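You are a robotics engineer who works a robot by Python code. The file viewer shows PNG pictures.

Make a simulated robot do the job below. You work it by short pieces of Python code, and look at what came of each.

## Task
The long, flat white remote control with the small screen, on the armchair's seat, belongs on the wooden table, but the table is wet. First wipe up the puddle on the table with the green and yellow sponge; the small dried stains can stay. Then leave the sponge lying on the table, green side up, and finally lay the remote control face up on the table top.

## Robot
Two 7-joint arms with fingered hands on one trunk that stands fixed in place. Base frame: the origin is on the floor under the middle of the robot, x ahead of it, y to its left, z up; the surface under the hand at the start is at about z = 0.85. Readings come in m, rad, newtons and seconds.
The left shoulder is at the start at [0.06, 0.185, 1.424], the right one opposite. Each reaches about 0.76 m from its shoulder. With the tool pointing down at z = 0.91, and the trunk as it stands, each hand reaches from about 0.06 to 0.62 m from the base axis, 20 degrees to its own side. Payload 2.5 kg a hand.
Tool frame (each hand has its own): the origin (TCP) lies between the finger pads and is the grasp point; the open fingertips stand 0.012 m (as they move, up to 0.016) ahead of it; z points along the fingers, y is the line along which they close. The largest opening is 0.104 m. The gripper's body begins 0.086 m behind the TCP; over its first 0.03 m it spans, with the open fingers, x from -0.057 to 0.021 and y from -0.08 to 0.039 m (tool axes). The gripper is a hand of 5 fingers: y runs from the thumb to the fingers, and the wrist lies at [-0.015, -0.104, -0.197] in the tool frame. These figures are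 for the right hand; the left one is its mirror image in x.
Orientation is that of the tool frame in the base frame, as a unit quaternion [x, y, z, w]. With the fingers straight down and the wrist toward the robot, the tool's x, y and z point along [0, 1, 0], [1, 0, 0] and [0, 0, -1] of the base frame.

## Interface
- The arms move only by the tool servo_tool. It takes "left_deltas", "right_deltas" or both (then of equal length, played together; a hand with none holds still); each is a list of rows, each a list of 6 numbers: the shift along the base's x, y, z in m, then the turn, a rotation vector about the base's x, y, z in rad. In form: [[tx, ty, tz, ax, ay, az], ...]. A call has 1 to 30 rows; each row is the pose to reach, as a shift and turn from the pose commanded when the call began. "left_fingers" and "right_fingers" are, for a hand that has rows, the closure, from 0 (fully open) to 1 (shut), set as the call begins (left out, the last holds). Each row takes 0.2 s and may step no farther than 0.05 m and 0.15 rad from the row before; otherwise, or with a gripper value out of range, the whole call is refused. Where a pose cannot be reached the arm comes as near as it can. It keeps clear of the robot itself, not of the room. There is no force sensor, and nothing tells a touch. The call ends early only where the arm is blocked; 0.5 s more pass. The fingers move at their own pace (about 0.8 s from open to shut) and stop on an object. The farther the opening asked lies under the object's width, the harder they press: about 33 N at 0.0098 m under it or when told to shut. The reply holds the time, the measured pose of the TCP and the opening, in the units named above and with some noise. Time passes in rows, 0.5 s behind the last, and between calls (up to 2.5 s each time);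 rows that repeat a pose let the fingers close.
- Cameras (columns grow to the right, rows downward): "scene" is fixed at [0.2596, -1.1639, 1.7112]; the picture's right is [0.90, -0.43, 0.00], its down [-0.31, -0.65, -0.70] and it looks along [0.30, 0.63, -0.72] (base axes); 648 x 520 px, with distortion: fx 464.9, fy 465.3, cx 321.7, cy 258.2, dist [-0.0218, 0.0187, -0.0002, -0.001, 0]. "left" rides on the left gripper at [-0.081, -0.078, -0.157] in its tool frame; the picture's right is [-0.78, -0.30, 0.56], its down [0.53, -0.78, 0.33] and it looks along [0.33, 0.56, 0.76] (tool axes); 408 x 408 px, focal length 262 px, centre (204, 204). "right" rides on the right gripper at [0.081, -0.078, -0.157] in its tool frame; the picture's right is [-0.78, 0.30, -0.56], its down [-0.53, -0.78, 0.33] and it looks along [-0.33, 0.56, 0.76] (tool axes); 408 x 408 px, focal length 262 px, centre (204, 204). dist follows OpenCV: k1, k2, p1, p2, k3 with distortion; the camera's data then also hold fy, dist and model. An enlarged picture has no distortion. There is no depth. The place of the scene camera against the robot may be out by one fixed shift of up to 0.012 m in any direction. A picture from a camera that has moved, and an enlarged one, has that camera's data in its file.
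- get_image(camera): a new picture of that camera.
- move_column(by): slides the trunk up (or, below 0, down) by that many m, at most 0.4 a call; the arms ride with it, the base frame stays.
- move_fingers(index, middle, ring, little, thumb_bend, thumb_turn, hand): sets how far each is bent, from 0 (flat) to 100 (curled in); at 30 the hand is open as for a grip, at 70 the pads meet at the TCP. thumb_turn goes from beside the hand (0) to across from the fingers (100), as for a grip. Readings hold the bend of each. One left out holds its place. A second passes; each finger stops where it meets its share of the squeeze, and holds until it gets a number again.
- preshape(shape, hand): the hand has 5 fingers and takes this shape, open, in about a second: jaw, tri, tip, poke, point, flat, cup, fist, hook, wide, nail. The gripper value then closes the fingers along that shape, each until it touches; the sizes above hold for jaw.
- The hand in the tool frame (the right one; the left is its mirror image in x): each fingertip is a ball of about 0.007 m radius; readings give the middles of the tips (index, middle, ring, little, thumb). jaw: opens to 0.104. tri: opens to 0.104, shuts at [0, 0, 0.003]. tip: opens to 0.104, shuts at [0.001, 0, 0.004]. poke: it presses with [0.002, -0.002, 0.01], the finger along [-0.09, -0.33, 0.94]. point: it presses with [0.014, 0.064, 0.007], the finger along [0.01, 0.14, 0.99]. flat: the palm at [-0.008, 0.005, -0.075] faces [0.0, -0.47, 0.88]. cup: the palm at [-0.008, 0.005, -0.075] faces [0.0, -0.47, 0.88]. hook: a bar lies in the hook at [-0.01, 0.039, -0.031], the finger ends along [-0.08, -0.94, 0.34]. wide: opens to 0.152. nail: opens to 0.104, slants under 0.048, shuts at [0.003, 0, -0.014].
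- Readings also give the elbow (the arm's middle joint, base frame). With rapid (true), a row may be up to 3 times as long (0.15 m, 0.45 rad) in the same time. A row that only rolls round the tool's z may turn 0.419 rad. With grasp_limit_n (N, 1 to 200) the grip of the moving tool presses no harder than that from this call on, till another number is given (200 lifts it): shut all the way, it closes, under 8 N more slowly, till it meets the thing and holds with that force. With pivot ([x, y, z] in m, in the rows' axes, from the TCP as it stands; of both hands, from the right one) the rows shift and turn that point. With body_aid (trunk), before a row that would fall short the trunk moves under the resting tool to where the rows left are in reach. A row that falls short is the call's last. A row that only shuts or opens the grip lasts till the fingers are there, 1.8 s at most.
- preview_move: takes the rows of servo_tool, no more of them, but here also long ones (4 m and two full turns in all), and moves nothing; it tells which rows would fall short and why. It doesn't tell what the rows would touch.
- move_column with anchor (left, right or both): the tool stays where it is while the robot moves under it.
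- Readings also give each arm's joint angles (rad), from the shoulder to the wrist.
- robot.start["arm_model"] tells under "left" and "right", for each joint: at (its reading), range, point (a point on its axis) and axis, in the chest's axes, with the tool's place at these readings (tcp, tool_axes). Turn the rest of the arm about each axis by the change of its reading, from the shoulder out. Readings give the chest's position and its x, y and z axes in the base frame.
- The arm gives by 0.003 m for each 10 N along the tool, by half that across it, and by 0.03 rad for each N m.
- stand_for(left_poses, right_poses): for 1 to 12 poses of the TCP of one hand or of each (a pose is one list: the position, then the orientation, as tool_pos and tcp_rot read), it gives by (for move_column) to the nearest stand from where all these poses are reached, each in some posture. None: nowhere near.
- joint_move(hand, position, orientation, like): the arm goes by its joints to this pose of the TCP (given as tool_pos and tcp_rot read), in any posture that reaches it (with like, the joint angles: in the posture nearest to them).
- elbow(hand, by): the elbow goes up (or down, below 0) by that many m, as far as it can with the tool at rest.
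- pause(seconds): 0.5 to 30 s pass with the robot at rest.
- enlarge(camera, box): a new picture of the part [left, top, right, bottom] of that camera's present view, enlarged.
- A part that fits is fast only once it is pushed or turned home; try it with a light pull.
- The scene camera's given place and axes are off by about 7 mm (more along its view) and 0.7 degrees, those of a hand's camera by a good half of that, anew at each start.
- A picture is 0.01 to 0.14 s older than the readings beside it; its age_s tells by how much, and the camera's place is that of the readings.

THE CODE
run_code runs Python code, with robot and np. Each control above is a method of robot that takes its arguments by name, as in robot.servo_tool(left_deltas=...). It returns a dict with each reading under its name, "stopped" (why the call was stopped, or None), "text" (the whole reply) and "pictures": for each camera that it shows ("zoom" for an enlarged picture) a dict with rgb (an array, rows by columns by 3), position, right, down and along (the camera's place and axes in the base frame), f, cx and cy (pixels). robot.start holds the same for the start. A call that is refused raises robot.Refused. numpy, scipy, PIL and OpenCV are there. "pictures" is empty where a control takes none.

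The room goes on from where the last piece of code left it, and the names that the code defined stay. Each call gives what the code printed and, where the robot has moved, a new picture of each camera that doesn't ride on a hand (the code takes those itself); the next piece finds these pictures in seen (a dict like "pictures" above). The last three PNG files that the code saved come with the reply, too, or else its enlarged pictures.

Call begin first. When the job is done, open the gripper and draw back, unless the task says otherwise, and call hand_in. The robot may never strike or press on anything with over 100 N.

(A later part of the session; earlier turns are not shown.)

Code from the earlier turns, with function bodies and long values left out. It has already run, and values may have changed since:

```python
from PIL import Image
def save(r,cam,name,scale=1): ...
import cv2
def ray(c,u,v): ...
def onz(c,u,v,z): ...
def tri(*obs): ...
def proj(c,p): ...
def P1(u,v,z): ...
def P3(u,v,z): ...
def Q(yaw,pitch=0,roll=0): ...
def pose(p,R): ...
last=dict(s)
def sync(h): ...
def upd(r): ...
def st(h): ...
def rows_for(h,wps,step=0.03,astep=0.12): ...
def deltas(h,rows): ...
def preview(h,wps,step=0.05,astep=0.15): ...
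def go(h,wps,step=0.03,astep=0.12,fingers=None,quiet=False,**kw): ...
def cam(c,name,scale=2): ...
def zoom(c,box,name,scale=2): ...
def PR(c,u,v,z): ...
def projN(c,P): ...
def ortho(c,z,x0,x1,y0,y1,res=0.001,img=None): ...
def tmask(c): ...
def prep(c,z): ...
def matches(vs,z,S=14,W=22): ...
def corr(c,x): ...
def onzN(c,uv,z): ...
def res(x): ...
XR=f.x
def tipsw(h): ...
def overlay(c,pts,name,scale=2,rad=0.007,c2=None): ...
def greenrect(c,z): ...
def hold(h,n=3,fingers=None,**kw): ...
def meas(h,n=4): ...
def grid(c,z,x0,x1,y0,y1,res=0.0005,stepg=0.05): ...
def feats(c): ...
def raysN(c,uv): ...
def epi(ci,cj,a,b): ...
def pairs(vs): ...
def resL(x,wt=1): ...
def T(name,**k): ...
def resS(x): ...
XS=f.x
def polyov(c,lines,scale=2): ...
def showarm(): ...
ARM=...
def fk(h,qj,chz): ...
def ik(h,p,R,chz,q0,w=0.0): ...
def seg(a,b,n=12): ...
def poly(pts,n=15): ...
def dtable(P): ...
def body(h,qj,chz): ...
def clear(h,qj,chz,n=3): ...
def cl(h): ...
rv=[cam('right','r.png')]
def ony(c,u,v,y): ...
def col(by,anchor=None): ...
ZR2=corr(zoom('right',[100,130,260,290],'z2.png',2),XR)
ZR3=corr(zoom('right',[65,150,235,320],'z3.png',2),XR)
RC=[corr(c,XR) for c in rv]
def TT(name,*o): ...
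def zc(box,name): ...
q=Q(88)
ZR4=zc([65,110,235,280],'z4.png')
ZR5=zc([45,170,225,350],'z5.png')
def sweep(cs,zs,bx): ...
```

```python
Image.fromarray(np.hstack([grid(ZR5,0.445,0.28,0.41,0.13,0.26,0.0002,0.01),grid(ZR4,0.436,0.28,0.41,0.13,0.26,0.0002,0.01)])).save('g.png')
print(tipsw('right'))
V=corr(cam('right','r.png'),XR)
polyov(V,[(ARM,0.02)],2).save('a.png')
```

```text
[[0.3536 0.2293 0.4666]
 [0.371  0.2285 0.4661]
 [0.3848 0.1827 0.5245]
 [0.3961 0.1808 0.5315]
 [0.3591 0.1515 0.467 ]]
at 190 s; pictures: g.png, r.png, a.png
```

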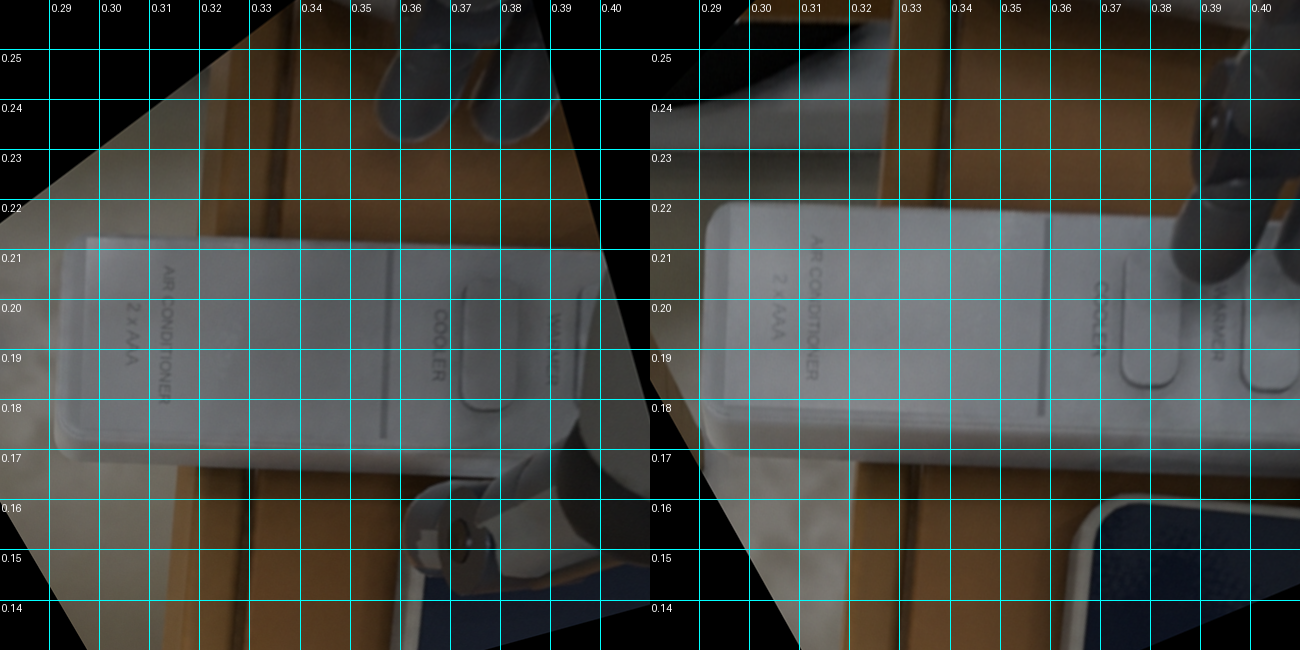

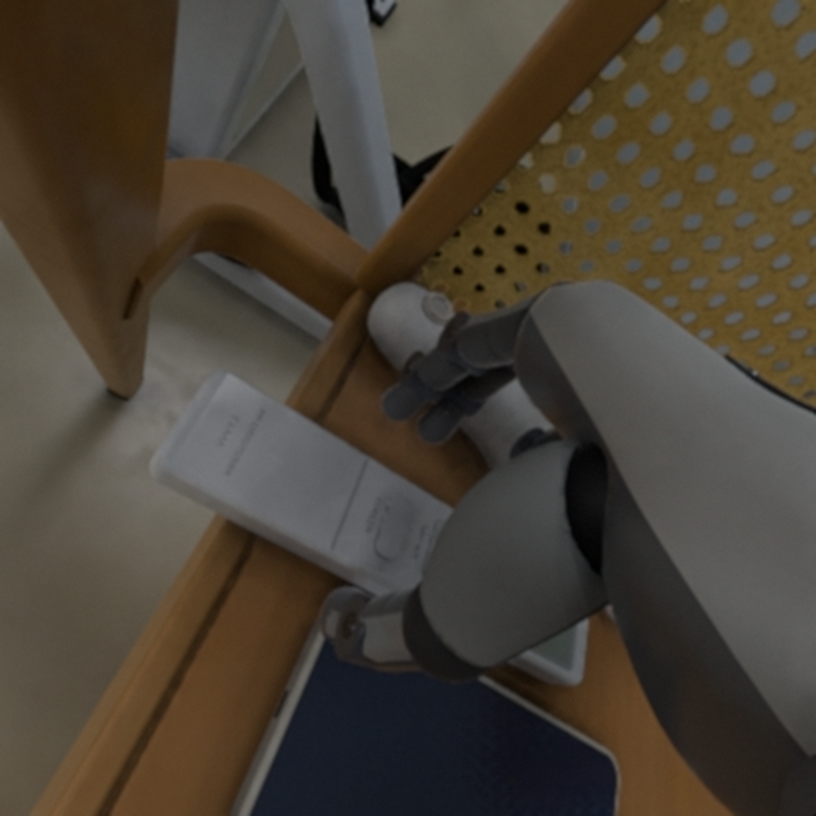

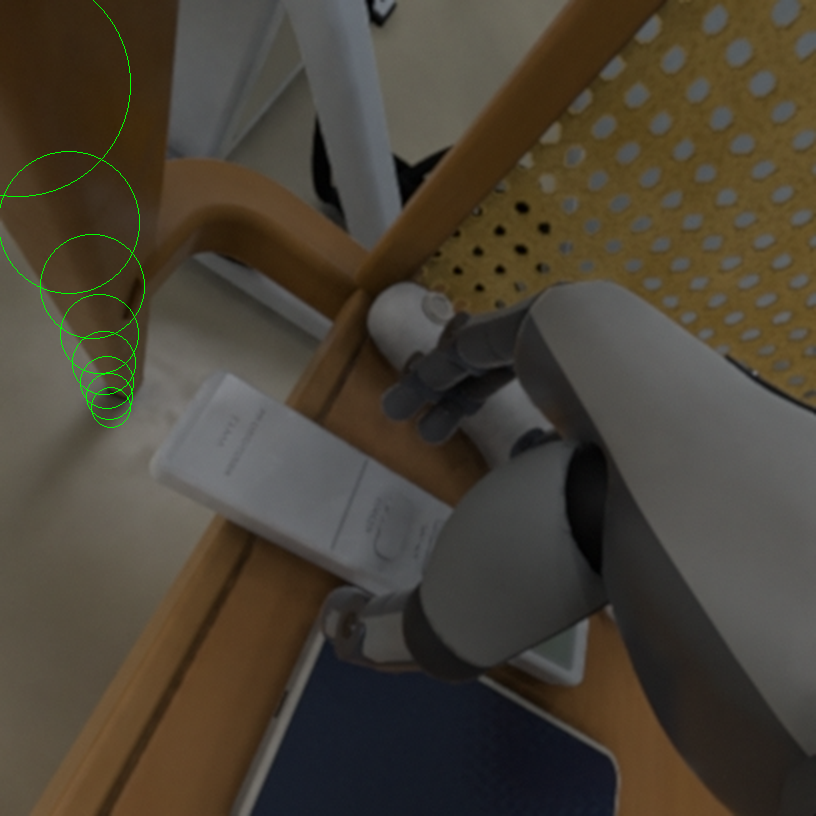

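```python
q=Q(88.6)
go('right',[([0.358,0.19,0.457],q),([0.352,0.19,0.451],q)],step=0.005);cl('right');print(last['right_fingertips'])
go('right',[([0.352,0.19,0.444],q)],step=0.003);print(last['right_fingertips'])
go('right',[([0.352,0.19,0.440],q)],step=0.002);print(last['right_fingertips'])
V=corr(cam('right','r.png'),XR)
ZR6=zc([90,165,270,345],'z6.png')
```

```text
right t 191.8 pos [0.3507 0.1904 0.4502] ypr [88.4 -0.2  0.2] open 0.0625 cmd [0.352 0.19  0.451] elbow [0.2553, -0.1378, 0.7262] chestz 0.907 stopped None
   j [0.817, -0.099, -1.489, 1.012, 1.176, -0.728, -0.548] bend [46.0, 46.0, 95.0, 96.0, 46.0, 100.0]
   clear right [(0.017, 'cam', 'armrest'), (0.062, 'hand', 'armrest'), (0.063, 'upper', 'table')]
[[0.0084, 0.0385, 0.0034], [-0.0091, 0.0384, 0.0038], [-0.0244, -0.0068, -0.0547], [-0.0357, -0.0082, -0.0618], [-0.0001, -0.039, 0.0028]]
right t 192.8 pos [0.3509 0.191  0.443 ] ypr [88.4 -0.2  0.2] open 0.0625 cmd [0.352 0.19  0.444] elbow [0.2533, -0.1367, 0.7246] chestz 0.907 stopped None
   j [0.803, -0.115, -1.485, 0.972, 1.189, -0.716, -0.583] bend [46.0, 46.0, 95.0, 96.0, 46.0, 100.0]
[[0.0084, 0.0385, 0.0034], [-0.0091, 0.0384, 0.0038], [-0.0244, -0.0068, -0.0547], [-0.0357, -0.0082, -0.0618], [-0.0001, -0.039, 0.0028]]
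right t 193.6 pos [0.3522 0.1903 0.4427] ypr [88.6 -0.3  0.3] open 0.0624 cmd [0.352 0.19  0.44 ] elbow [0.2549, -0.135, 0.7265] chestz 0.9071 stopped None
   j [0.798, -0.117, -1.484, 0.962, 1.194, -0.709, -0.597] bend [46.0, 46.0, 95.0, 96.0, 46.0, 100.0]
[[0.0084, 0.0385, 0.0034], [-0.0091, 0.0384, 0.0038], [-0.0244, -0.0068, -0.0547], [-0.0357, -0.0082, -0.0618], [-0.0001, -0.039, 0.0028]]
at 194 s; pictures: scene, r.png, z6.png
```

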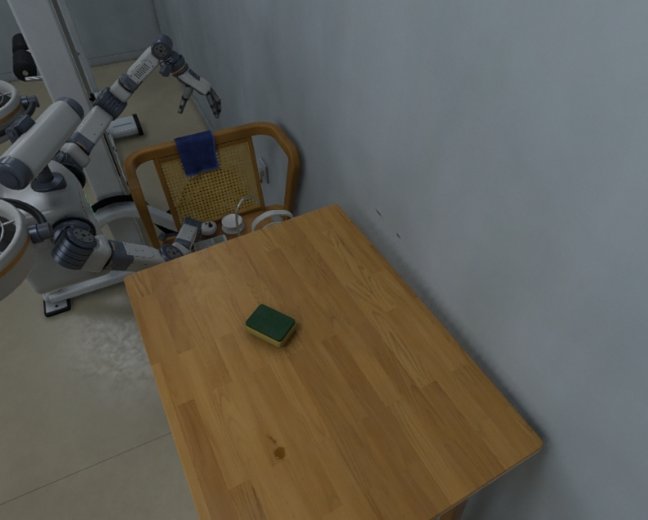

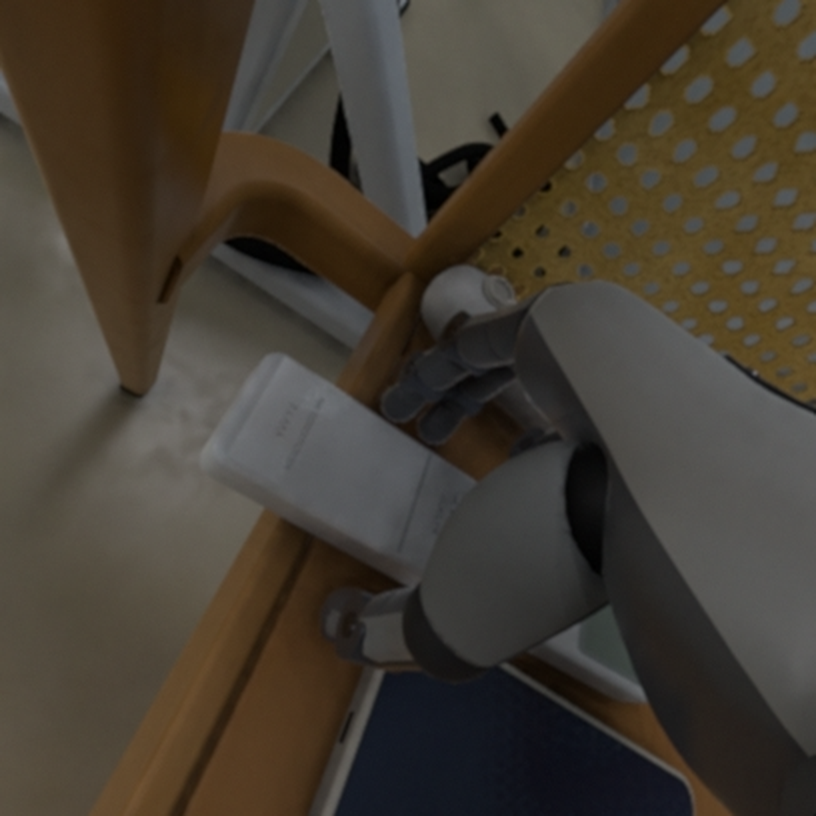

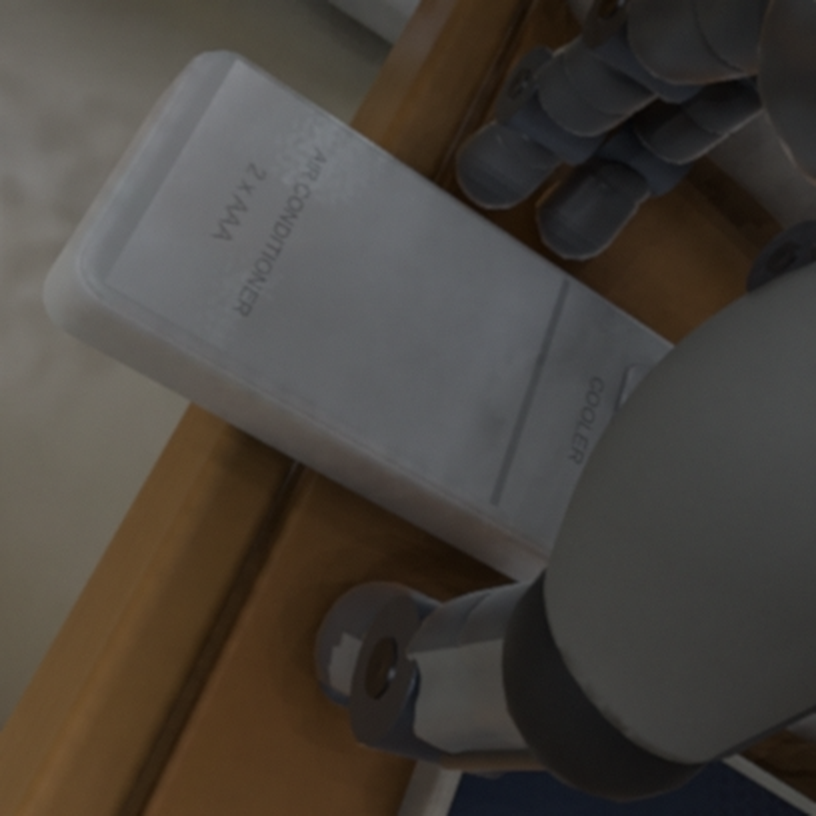

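```python
go('right',[([0.352,0.19,0.4432],q)],step=0.002)
hold('right',4,0.54,grasp_limit_n=20);st('right');print(last['right_fingertips'])
hold('right',6,0.85,grasp_limit_n=20);st('right');print(last['right_fingertips'])
V=corr(cam('right','r.png'),XR)
ZR7=zc([90,165,270,345],'z7.png')
```

```text
right t 194.9 pos [0.3503 0.1898 0.4431] ypr [88.4 -0.2  0.2] open 0.0628 cmd [0.352  0.19   0.4432] elbow [0.2514, -0.135, 0.7254] chestz 0.9069 stopped None
   j [0.801, -0.112, -1.485, 0.976, 1.187, -0.714, -0.583] bend [46.0, 46.0, 95.0, 96.0, 46.0, 100.0]
right t 196.5 pos [0.3503 0.19   0.4433] ypr [88.4 -0.2  0.2] open 0.0467 cmd [0.352  0.19   0.4432] elbow [0.2514, -0.135, 0.7254] chestz 0.907 stopped None
   j [0.801, -0.112, -1.485, 0.976, 1.187, -0.714, -0.583] bend [52.0, 52.0, 95.0, 96.0, 52.0, 100.0]
[[0.0077, 0.0304, 0.0035], [-0.0097, 0.0313, 0.0038], [-0.0244, -0.0068, -0.0547], [-0.0365, -0.008, -0.0616], [0.0003, -0.0324, 0.0024]]
right t 198.3 pos [0.3503 0.1899 0.4432] ypr [88.5 -0.1  0.3] open 0.0338 cmd [0.352  0.19   0.4432] elbow [0.2514, -0.135, 0.7254] chestz 0.907 stopped None
   j [0.801, -0.112, -1.485, 0.974, 1.187, -0.716, -0.585] bend [56.0, 56.0, 100.0, 100.0, 56.0, 100.0]
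[[0.0086, 0.0252, 0.0039], [-0.0087, 0.0259, 0.0038], [-0.0244, -0.0065, -0.0638], [-0.0368, -0.0057, -0.069], [-0.0001, -0.0264, 0.0032]]
at 199 s; pictures: scene, r.png, z7.png
```

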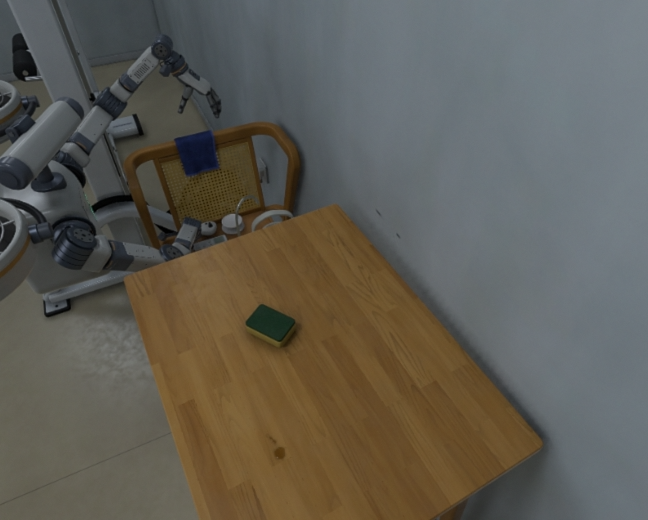

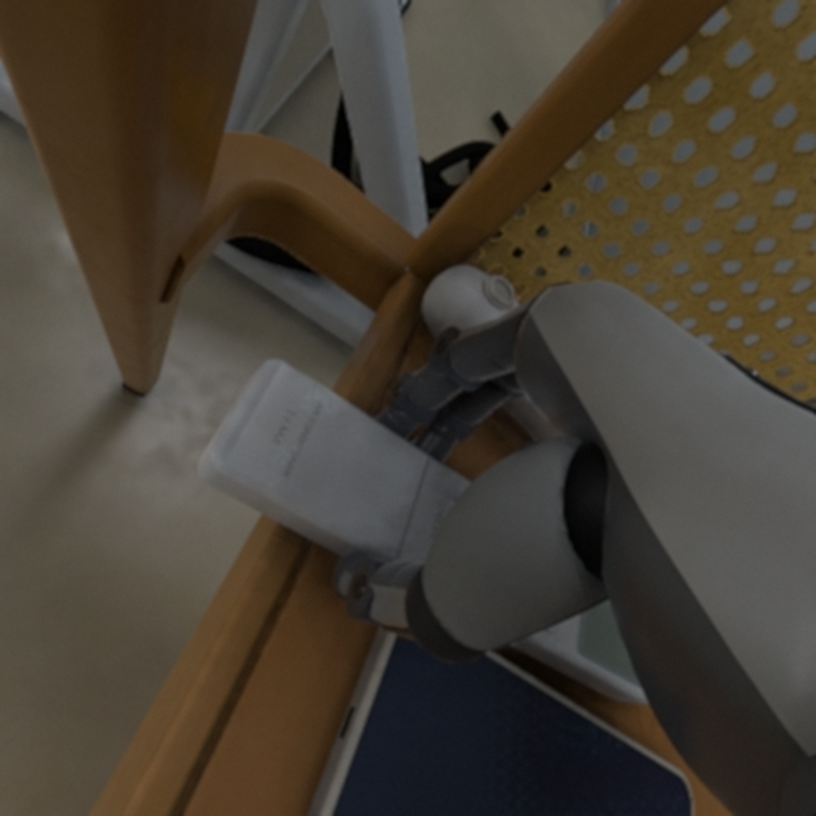

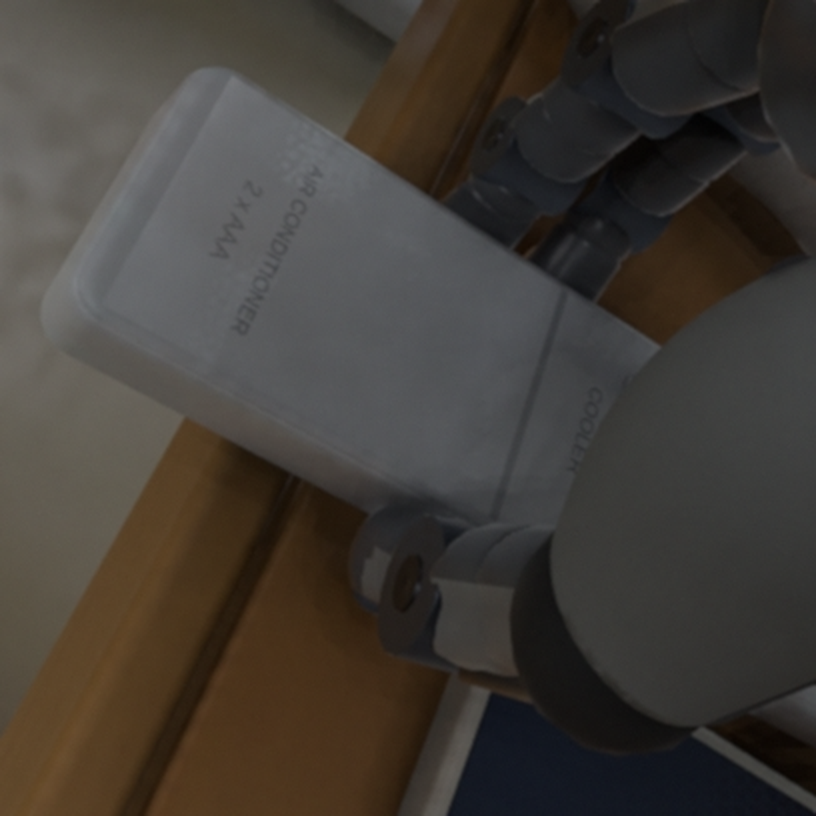

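```python
Vg=V
go('right',[([0.353,0.19,0.449],q),([0.357,0.189,0.459],q)],step=0.003);cl('right');print(last['right_fingertips'])
upd(robot.pause(seconds=1))
V=corr(cam('right','r.png'),XR)
ZR8=zc([90,165,270,345],'z8.png')
VL=cam('left','l.png')
```

```text
right t 200.5 pos [0.3554 0.1901 0.4586] ypr [88.5 -0.1  0.3] open 0.0335 cmd [0.357 0.189 0.459] elbow [0.2566, -0.1377, 0.728] chestz 0.907 stopped None
   j [0.829, -0.093, -1.473, 1.026, 1.182, -0.752, -0.55] bend [56.0, 56.0, 100.0, 100.0, 56.0, 100.0]
   clear right [(0.019, 'cam', 'armrest'), (0.063, 'upper', 'table'), (0.066, 'hand', 'armrest')]
[[0.0086, 0.0252, 0.0039], [-0.0087, 0.0259, 0.0038], [-0.025, -0.0049, -0.0644], [-0.0373, -0.0058, -0.0712], [-0.0001, -0.0264, 0.0032]]
at 202 s; pictures: scene, r.png, z8.png, l.png
```

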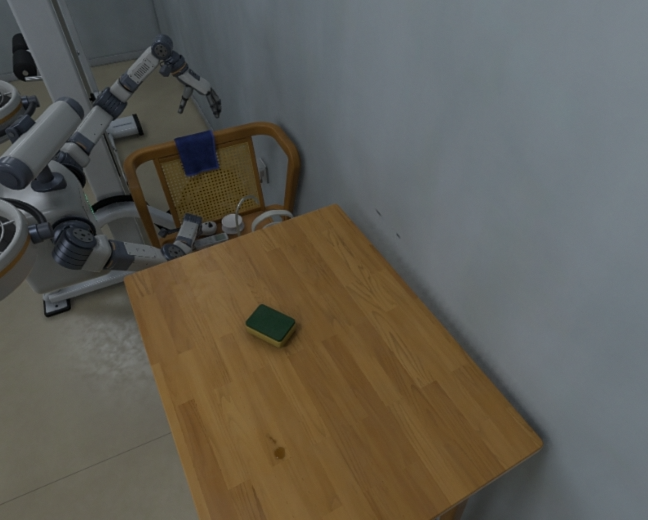

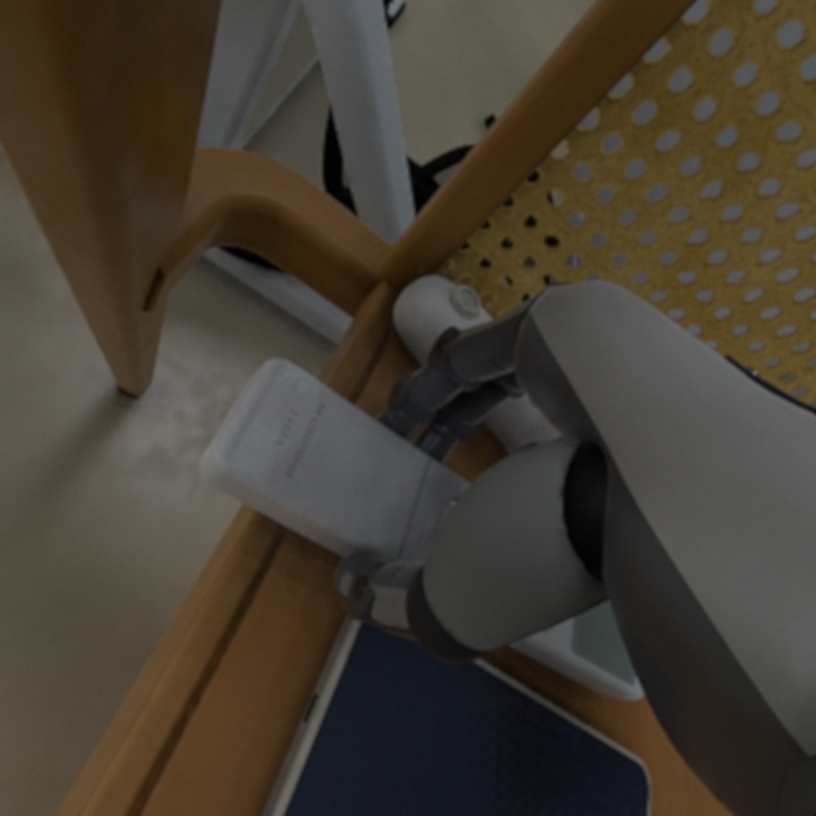

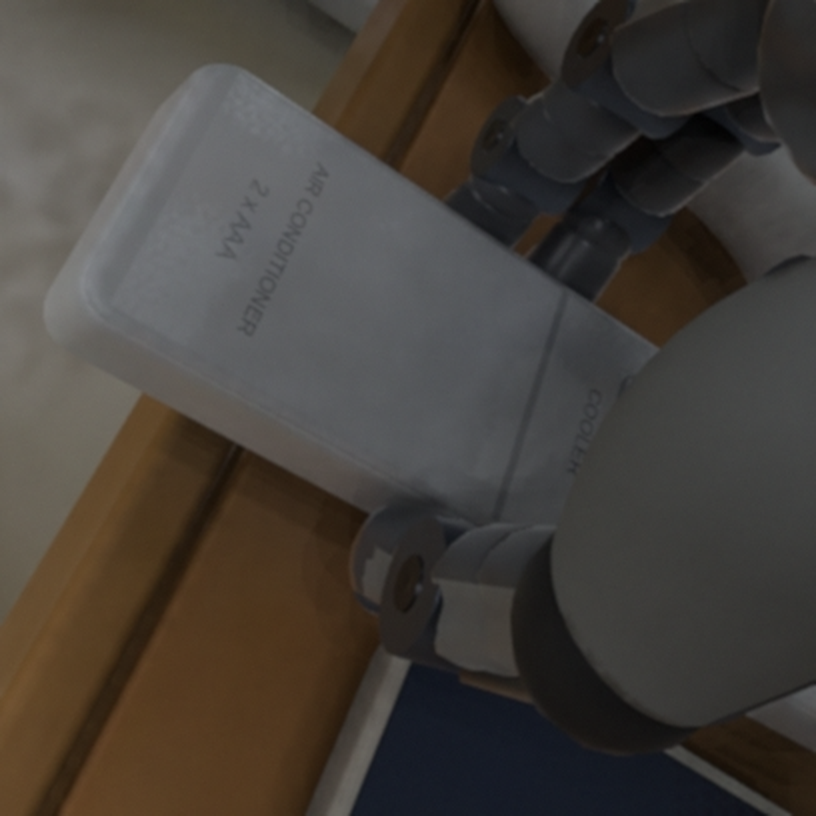

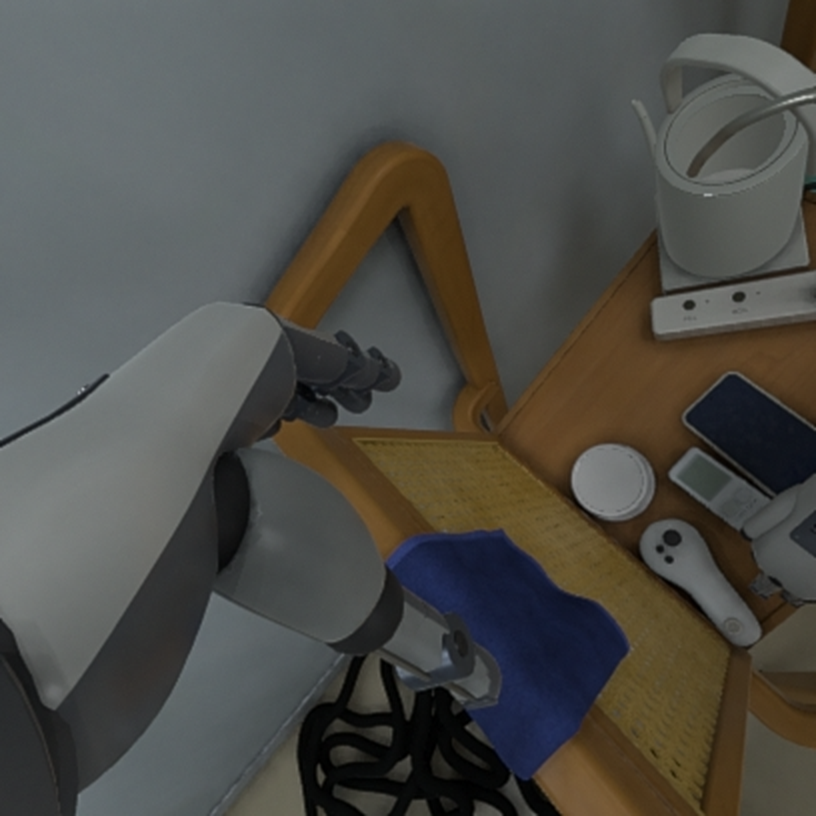

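```python
go('right',[([0.364,0.184,0.475],q),([0.367,0.16,0.495],q)],step=0.006);cl('right')
col(0.045,'right')
go('right',[([0.367,0.12,0.49],q)],step=0.008);cl('right')
print([clear('right',last['right_joint angles'],last['chest position'][2]+dz,2) for dz in (0.05,0.1,0.15,0.2,0.25,0.3)])
V=corr(cam('right','r.png'),XR)
```

```text
right t 204.3 pos [0.3656 0.1607 0.4956] ypr [88.5 -0.2  0.3] open 0.0335 cmd [0.367 0.16  0.495] elbow [0.2724, -0.1783, 0.745] chestz 0.9086 stopped None
   j [0.909, 0.049, -1.475, 1.243, 1.203, -0.813, -0.457] bend [56.0, 56.0, 100.0, 100.0, 56.0, 100.0]
   clear right [(0.038, 'cam', 'armrest'), (0.045, 'upper', 'table'), (0.052, 'fore', 'table')]
right t 205.7 pos [0.3658 0.1603 0.4953] ypr [88.5 -0.2  0.3] open 0.0335 cmd [0.367 0.16  0.495] elbow [0.2617, -0.1627, 0.7732] chestz 0.9503 stopped None
   j [0.846, -0.003, -1.499, 1.072, 1.255, -0.726, -0.602] bend [56.0, 56.0, 100.0, 100.0, 56.0, 100.0]
   clear right [(0.039, 'cam', 'armrest'), (0.056, 'upper', 'table'), (0.067, 'fore', 'table')]
left t 205.7 pos [0.4997 0.2806 0.9798] ypr [-19.9   9.7   0.2] open 0.1037 cmd [0.5    0.28   0.9803] elbow [0.2454, 0.3677, 1.031] chestz 0.9503 stopped None
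   j [1.929, 0.812, -1.187, 1.127, 1.525, -1.782, 0.002] bend [30.0, 30.0, 30.0, 30.0, 30.0, 97.0]
   clear left [(0.162, 'upper', 'armrest'), (0.183, 'fore', 'armrest'), (0.209, 'hand', 'armrest')]
right t 207.2 pos [0.3659 0.1205 0.4894] ypr [88.4 -0.2  0.3] open 0.0335 cmd [0.367 0.12  0.49 ] elbow [0.2597, -0.2026, 0.769] chestz 0.9503 stopped None
   j [0.829, 0.136, -1.487, 1.199, 1.262, -0.728, -0.623] bend [56.0, 56.0, 100.0, 100.0, 56.0, 100.0]
   clear right [(0.023, 'upper', 'table'), (0.03, 'fore', 'table'), (0.072, 'cam', 'armrest')]
[[(0.023, 'upper', 'table'), (0.03, 'fore', 'table')], [(0.025, 'upper', 'table'), (0.032, 'fore', 'table')], [(0.05, 'upper', 'table'), (0.057, 'fore', 'table')], [(0.086, 'hand', 'armrest'), (0.088, 'upper', 'table')], [(0.102, 'hand', 'armrest'), (0.133, 'upper', 'table')], [(0.129, 'hand', 'armrest'), (0.178, 'hand', 'tap')]]
at 207 s; pictures: scene, r.png
```

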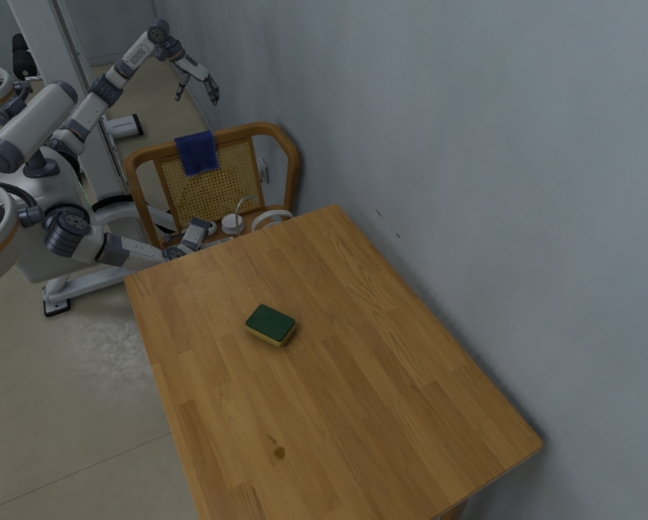

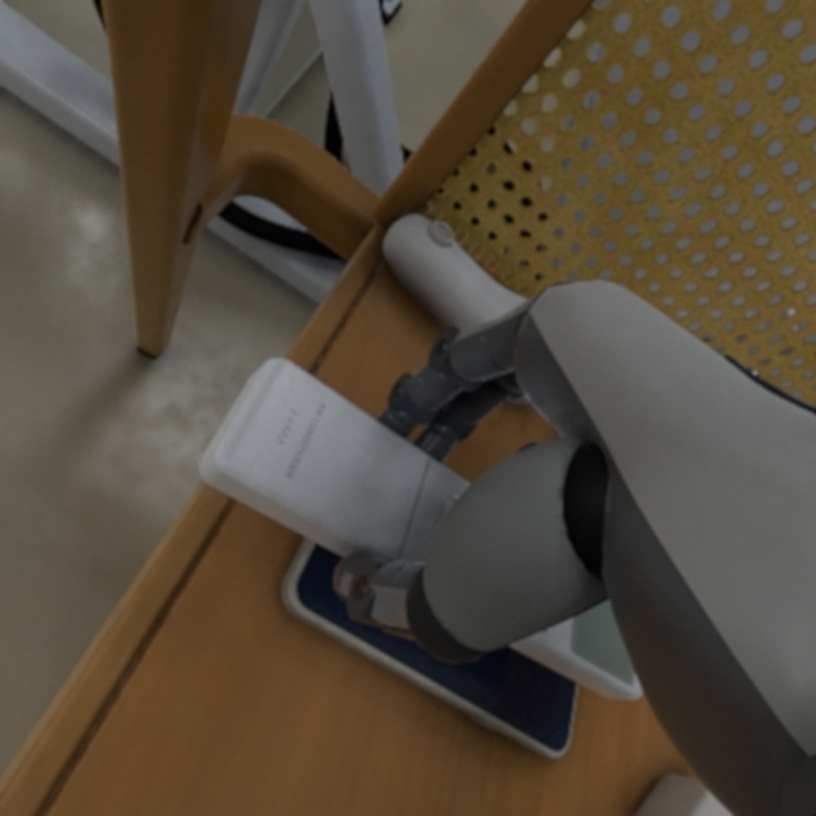

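```python
r=upd(robot.elbow(hand='right',by=-0.05));st('right');cl('right')
c=[clear('right',last['right_joint angles'],last['chest position'][2]+dz,2) for dz in (0.05,0.1,0.15,0.2,0.25,0.3)];print(c)
if min(x[0][0] for x in c)>0.04:
    col(0.15)
V=corr(cam('right','r.png'),XR)
```

```text
right t 208.4 pos [0.3655 0.1207 0.4889] ypr [88.4 -0.1  0.2] open 0.0332 cmd [0.367 0.12  0.49 ] elbow [0.2039, -0.1779, 0.7263] chestz 0.9537 stopped None
   j [0.52, 0.023, -0.969, 1.189, 0.902, -1.018, -0.834] bend [56.0, 56.0, 100.0, 100.0, 56.0, 100.0]
   clear right [(0.052, 'upper', 'table'), (0.06, 'fore', 'table'), (0.072, 'cam', 'armrest')]
[[(0.052, 'upper', 'table'), (0.06, 'fore', 'table')], [(0.053, 'upper', 'table'), (0.06, 'fore', 'table')], [(0.056, 'upper', 'table'), (0.063, 'fore', 'table')], [(0.077, 'upper', 'table'), (0.084, 'fore', 'table')], [(0.101, 'hand', 'armrest'), (0.111, 'upper', 'table')], [(0.128, 'hand', 'armrest'), (0.152, 'upper', 'table')]]
right t 210.8 pos [0.366  0.1203 0.6394] ypr [88.4 -0.1  0.1] open 0.0324 cmd [0.367  0.12   0.6407] elbow [0.201, -0.1745, 0.8772] chestz 1.1044 stopped None
   j [0.518, 0.021, -0.965, 1.189, 0.899, -1.018, -0.836] bend [56.0, 55.0, 100.0, 100.0, 56.0, 100.0]
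   clear right [(0.056, 'upper', 'table'), (0.063, 'fore', 'table'), (0.079, 'cam', 'armrest')]
left t 210.8 pos [0.5012 0.2795 1.1305] ypr [-19.9   9.6   0.1] open 0.1037 cmd [0.5   0.28  1.131] elbow [0.2411, 0.3694, 1.1809] chestz 1.1044 stopped None
   j [1.925, 0.819, -1.19, 1.138, 1.529, -1.775, 0.005] bend [30.0, 30.0, 30.0, 30.0, 30.0, 97.0]
   clear left [(0.309, 'upper', 'armrest'), (0.334, 'fore', 'armrest'), (0.357, 'hand', 'armrest')]
at 211 s; pictures: scene, r.png
```

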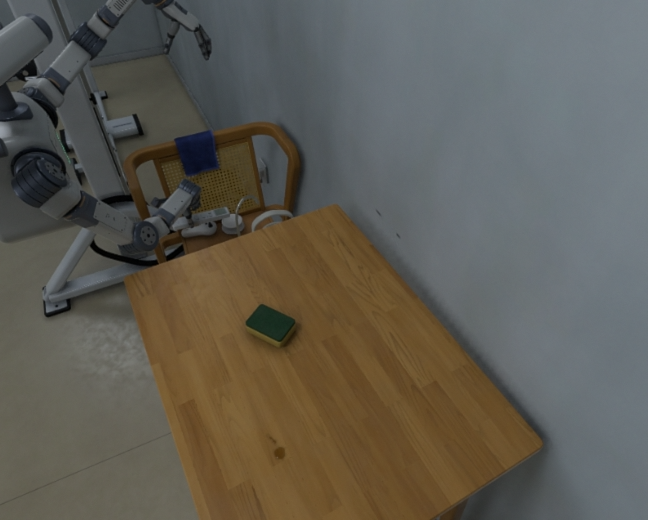

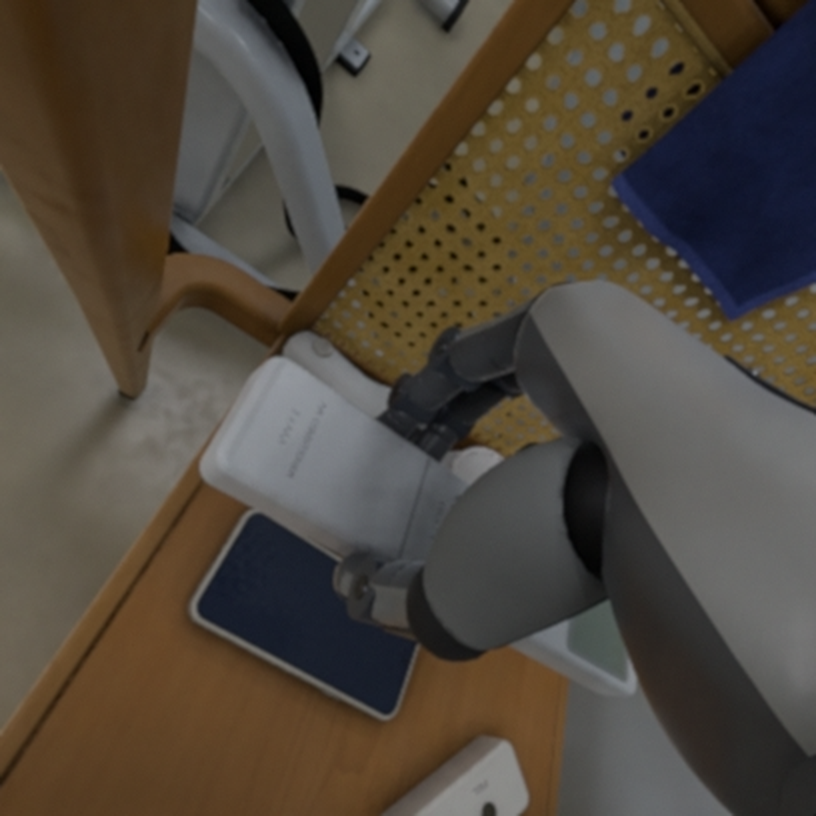

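```python
col(0.22,'left')
wp=[([0.367,0.08,0.92],Q(88.6)),([0.39,-0.15,0.92],Q(75)),([0.43,-0.375,0.92],Q(60))]
r=preview('right',wp+[([0.43,-0.375,0.858],Q(60))])
V=corr(cam('right','r.png'),XR)
```

```text
right t 214.7 pos [0.3664 0.1205 0.8595] ypr [88.4 -0.1  0.1] open 0.0324 cmd [0.367 0.12  0.859] elbow [0.2035, -0.1742, 1.0929] chestz 1.3227 stopped None
   j [0.522, 0.023, -0.972, 1.19, 0.902, -1.016, -0.831] bend [55.0, 55.0, 100.0, 100.0, 56.0, 100.0]
   clear right [(0.176, 'hand', 'armrest'), (0.214, 'upper', 'table'), (0.221, 'fore', 'table')]
left t 214.7 pos [0.5018 0.2806 1.1297] ypr [-19.9   9.7   0.1] open 0.1037 cmd [0.5   0.28  1.131] elbow [0.2018, 0.4151, 1.3078] chestz 1.3227 stopped None
   j [1.422, 1.089, -1.299, 1.571, 1.443, -1.237, 0.124] bend [30.0, 30.0, 30.0, 30.0, 30.0, 97.0]
   clear left [(0.356, 'hand', 'armrest'), (0.392, 'hand', 'back'), (0.461, 'upper', 'armrest')]
every row is in reach
right fingertips at the last pose, as now bent (base frame): [[0.434, -0.348, 0.855], [0.449, -0.356, 0.855], [0.449, -0.391, 0.924], [0.458, -0.398, 0.93], [0.416, -0.397, 0.856]]
at 215 s; pictures: scene, r.png
```

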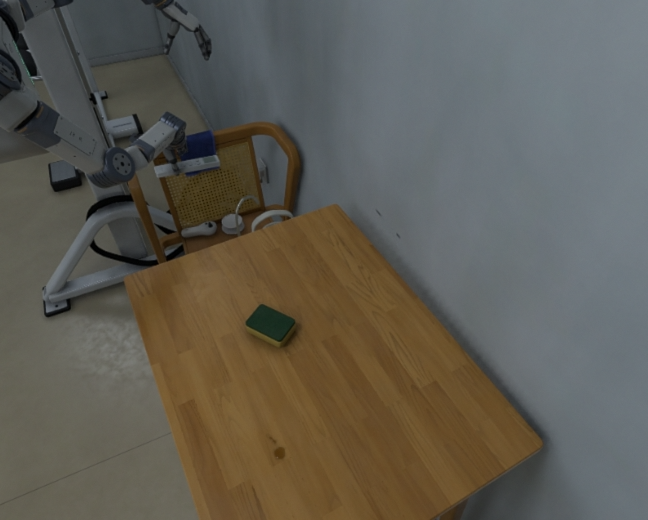

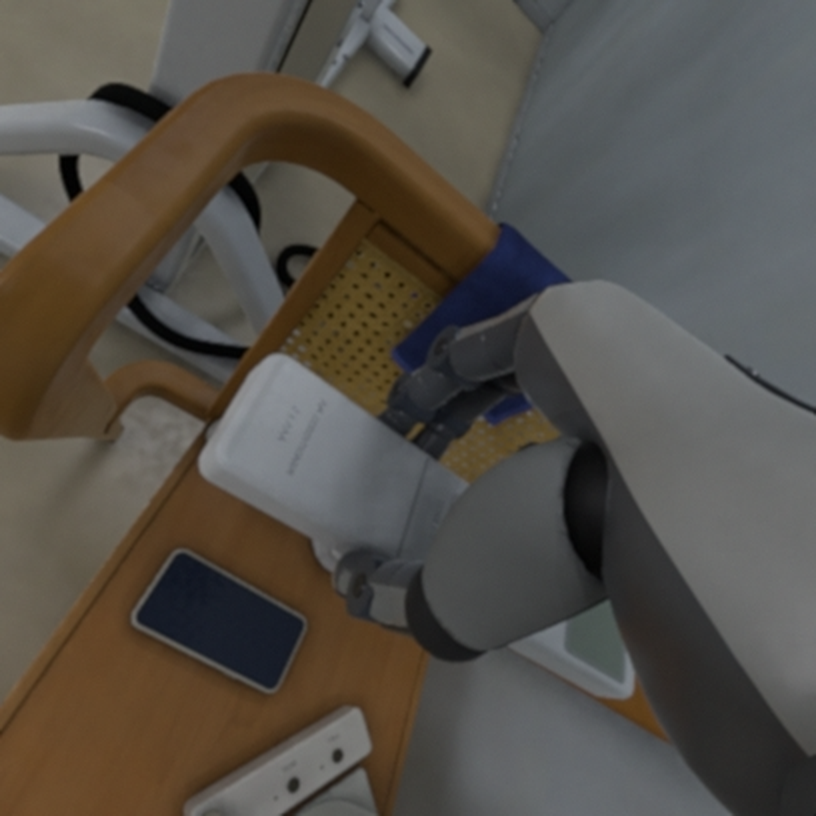

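```python
go('right',[([0.367,0.08,0.93],Q(88.6)),([0.39,-0.15,0.93],Q(75)),([0.43,-0.375,0.93],Q(60))],step=0.018,astep=0.05);cl('right');print(last['right_fingertips'])
V=corr(cam('right','r.png'),XR)
ZS=corr(zoom('scene',[210,190,360,310],'z.png',1.5),XS)
```

```text
right t 221.8 pos [ 0.4294 -0.374   0.9305] ypr [60.1  0.1  0.4] open 0.0326 cmd [ 0.43  -0.375  0.93 ] elbow [0.1475, -0.3967, 1.1774] chestz 1.3227 stopped None
   j [0.426, 0.92, -0.332, 1.037, 1.625, -1.29, -1.429] bend [55.0, 56.0, 100.0, 100.0, 56.0, 100.0]
   clear right [(0.105, 'hand', 'table'), (0.209, 'cam', 'table'), (0.232, 'fore', 'table')]
[[0.0076, 0.0245, 0.0041], [-0.0096, 0.0252, 0.0028], [-0.0246, -0.0041, -0.065], [-0.0373, -0.0058, -0.0712], [0.0008, -0.0274, 0.0035]]
at 222 s; pictures: scene, r.png, z.png
```

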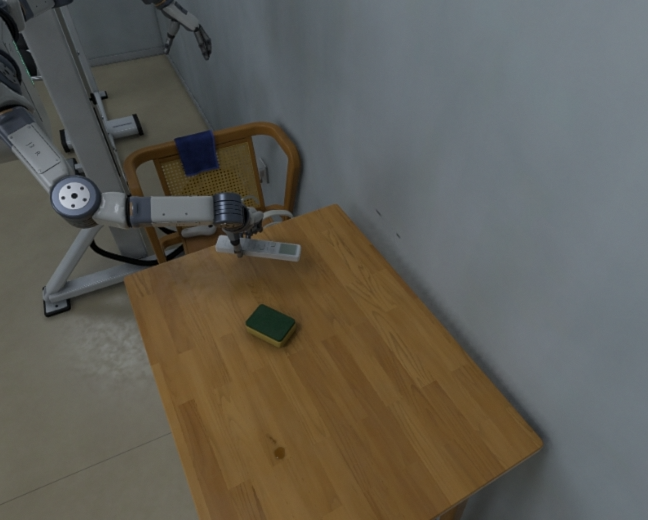

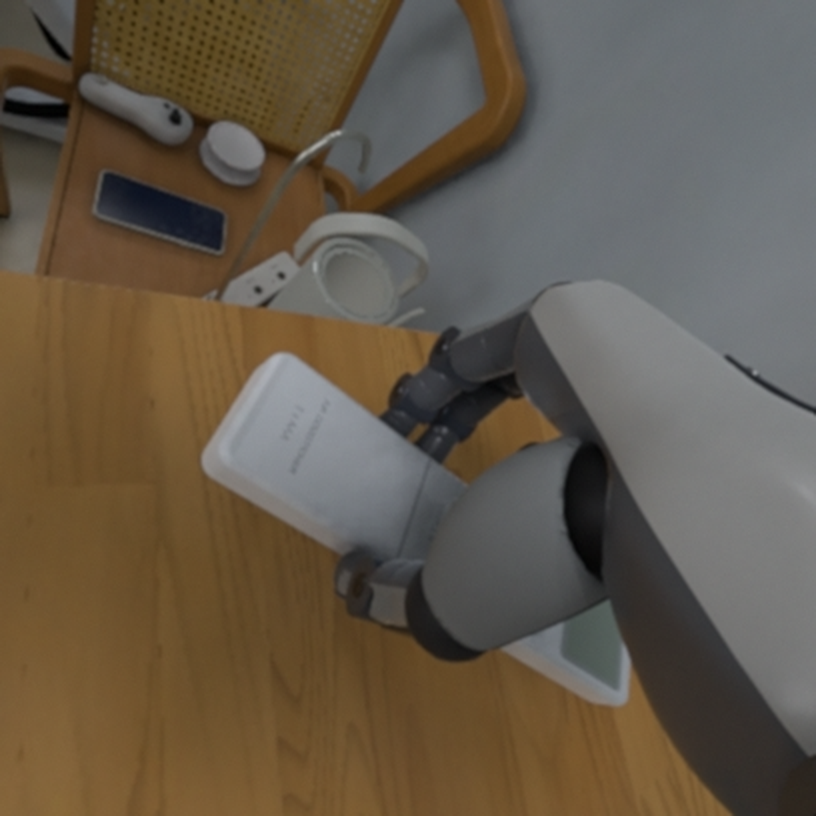

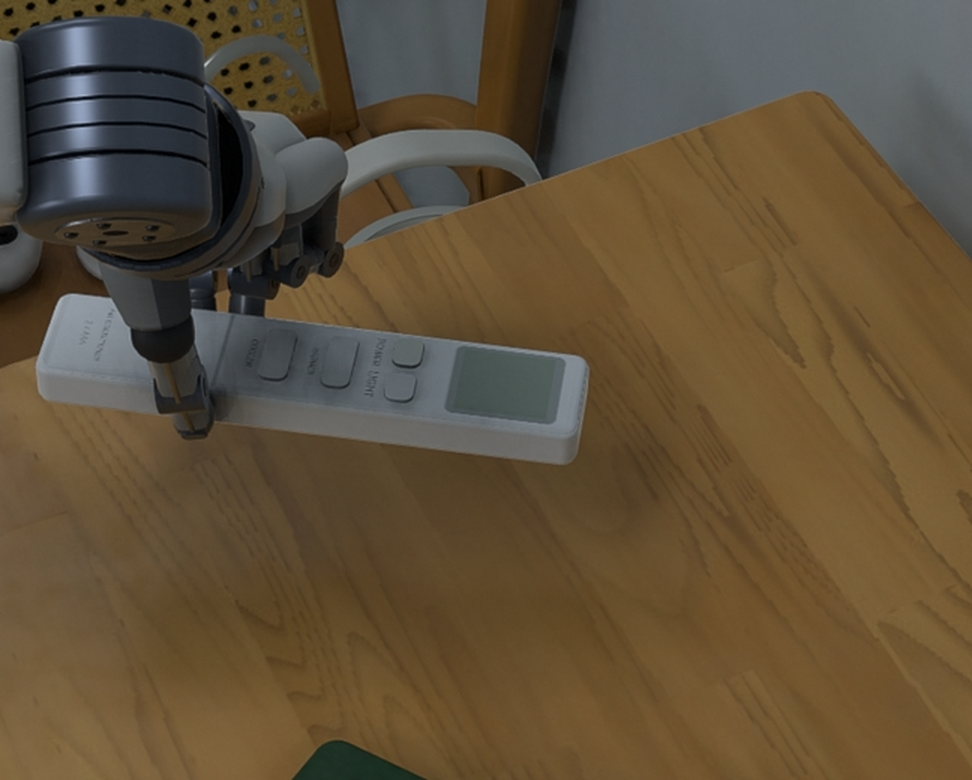

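```python
a,e=tri((ZS,447/1.5,412/1.5),(V,560/2,654/2));print('screen near-left corner',a,e)
b,e=tri((ZS,556/1.5,424/1.5),(V,617/2,691/2));print('screen far corner',b,e)
c_,e=tri((ZS,214/1.5,388/1.5),(V,398/2,556/2));print('line end',c_,e)
d_,e=tri((ZS,84/1.5,362/1.5),(V,282/2,439/2));print('AAA',d_,e)
tilt=np.degrees(np.arctan2(d_[2]-b[2],np.linalg.norm((b-d_)[:2])));print(tilt)
roll=-float(np.clip(tilt-1.0,0,6))
qp=Q(60,0,roll);print(qp.apply([-0.14,0,0]))
go('right',[([0.43,-0.375,0.90],qp),([0.43,-0.375,0.872],qp)],step=0.008,astep=0.03)
V=corr(cam('right','r.png'),XR)
ZS=corr(zoom('scene',[210,200,340,304],'z.png',1.5),XS)
```

```text
screen near-left corner [ 0.5001 -0.4352  0.9242] [0.0004, 0.0004]
screen far corner [ 0.5345 -0.4552  0.9206] [0.001, 0.001]
line end [ 0.4263 -0.3933  0.9312] [0.0004, 0.0004]
AAA [ 0.3895 -0.3552  0.9277] [0.0022, 0.0022]
2.3069875524853214
[ 0.1212 -0.07    0.0032]
right t 223.8 pos [ 0.4297 -0.3736  0.8741] ypr [59.7 -0.2 -1.1] open 0.0327 cmd [ 0.43  -0.375  0.872] elbow [0.159, -0.3738, 1.1557] chestz 1.3227 stopped None
   j [0.442, 0.803, -0.344, 0.829, 1.593, -1.206, -1.614] bend [56.0, 56.0, 100.0, 100.0, 56.0, 100.0]
at 224 s; pictures: scene, r.png, z.png
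```

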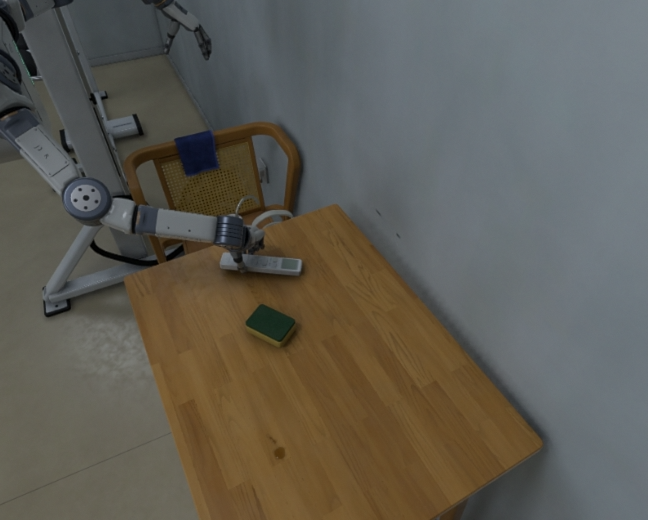

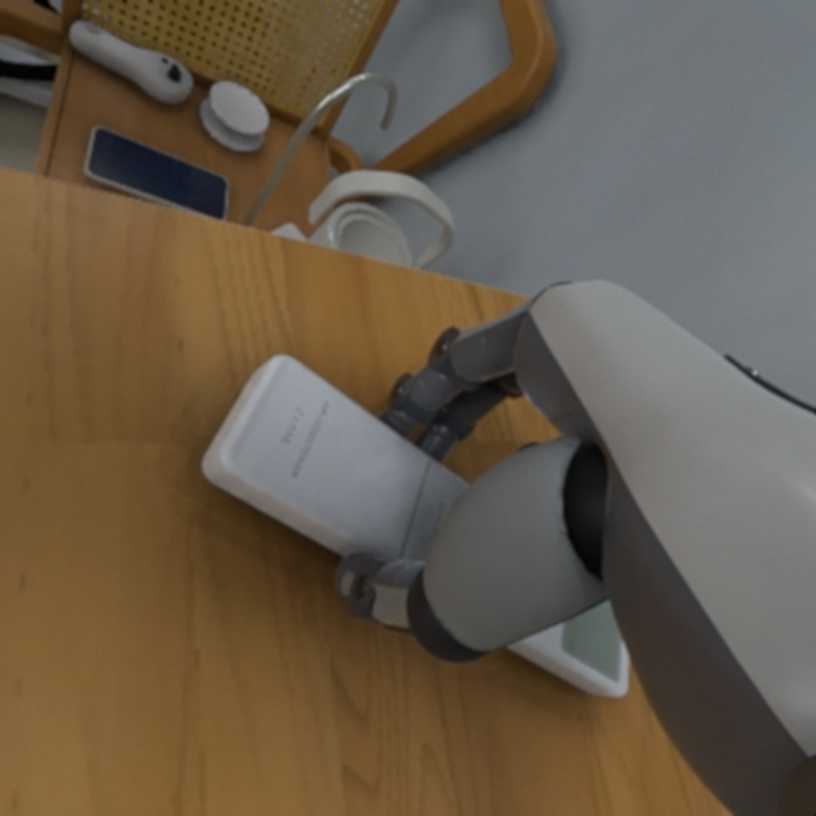

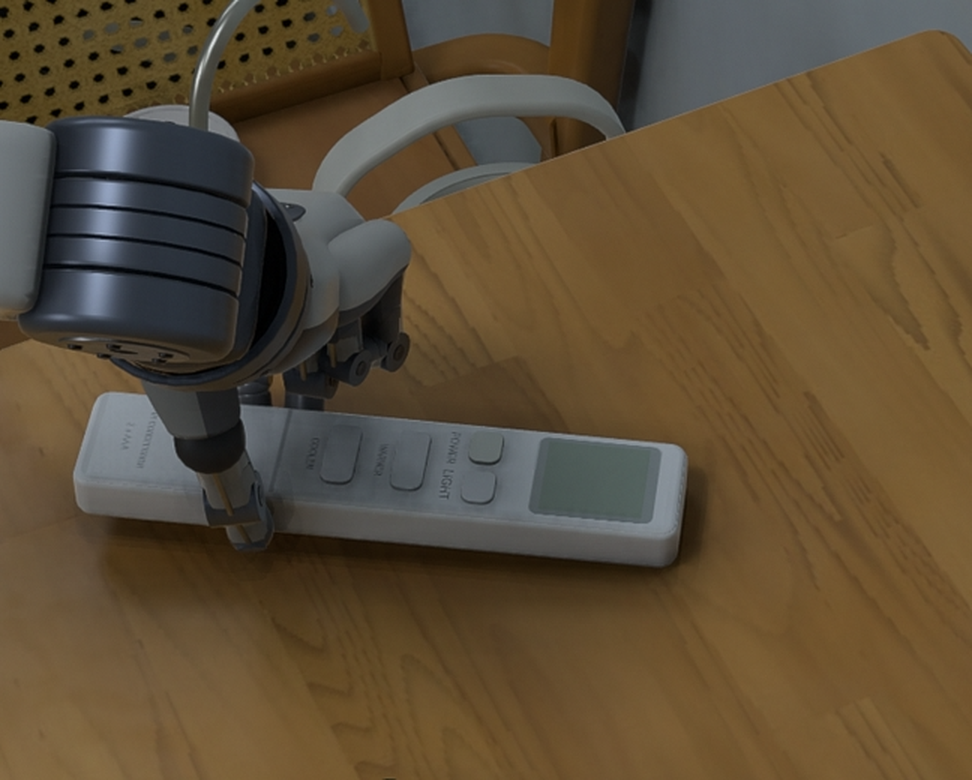

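```python
qp=Q(60)
for z in (0.867,0.864,0.861,0.859):
    go('right',[([0.43,-0.375,z],qp)],step=0.002,quiet=True)
    zf=fk('right',last['right_joint angles'],last['chest position'][2])[1][2]
    print(z,last['right_tool_pos'],round(zf,4),last['right_fingertips'][4])
    if last['right_tool_pos'][2]-z>0.0038: break
V=corr(cam('right','r.png'),XR)
ZS=corr(zoom('scene',[210,200,340,304],'z.png',1.5),XS)
```

```text
0.867 [0.4287, -0.3742, 0.87] 0.8676 [-0.0014, -0.0249, 0.0026]
0.864 [0.4288, -0.3754, 0.8651] 0.8644 [-0.0014, -0.0249, 0.0026]
0.861 [0.4304, -0.3742, 0.8625] 0.8617 [-0.0007, -0.0264, 0.0031]
0.859 [0.4304, -0.3744, 0.8613] 0.8611 [-0.0004, -0.0265, 0.0031]
at 227 s; pictures: scene, r.png, z.png
```

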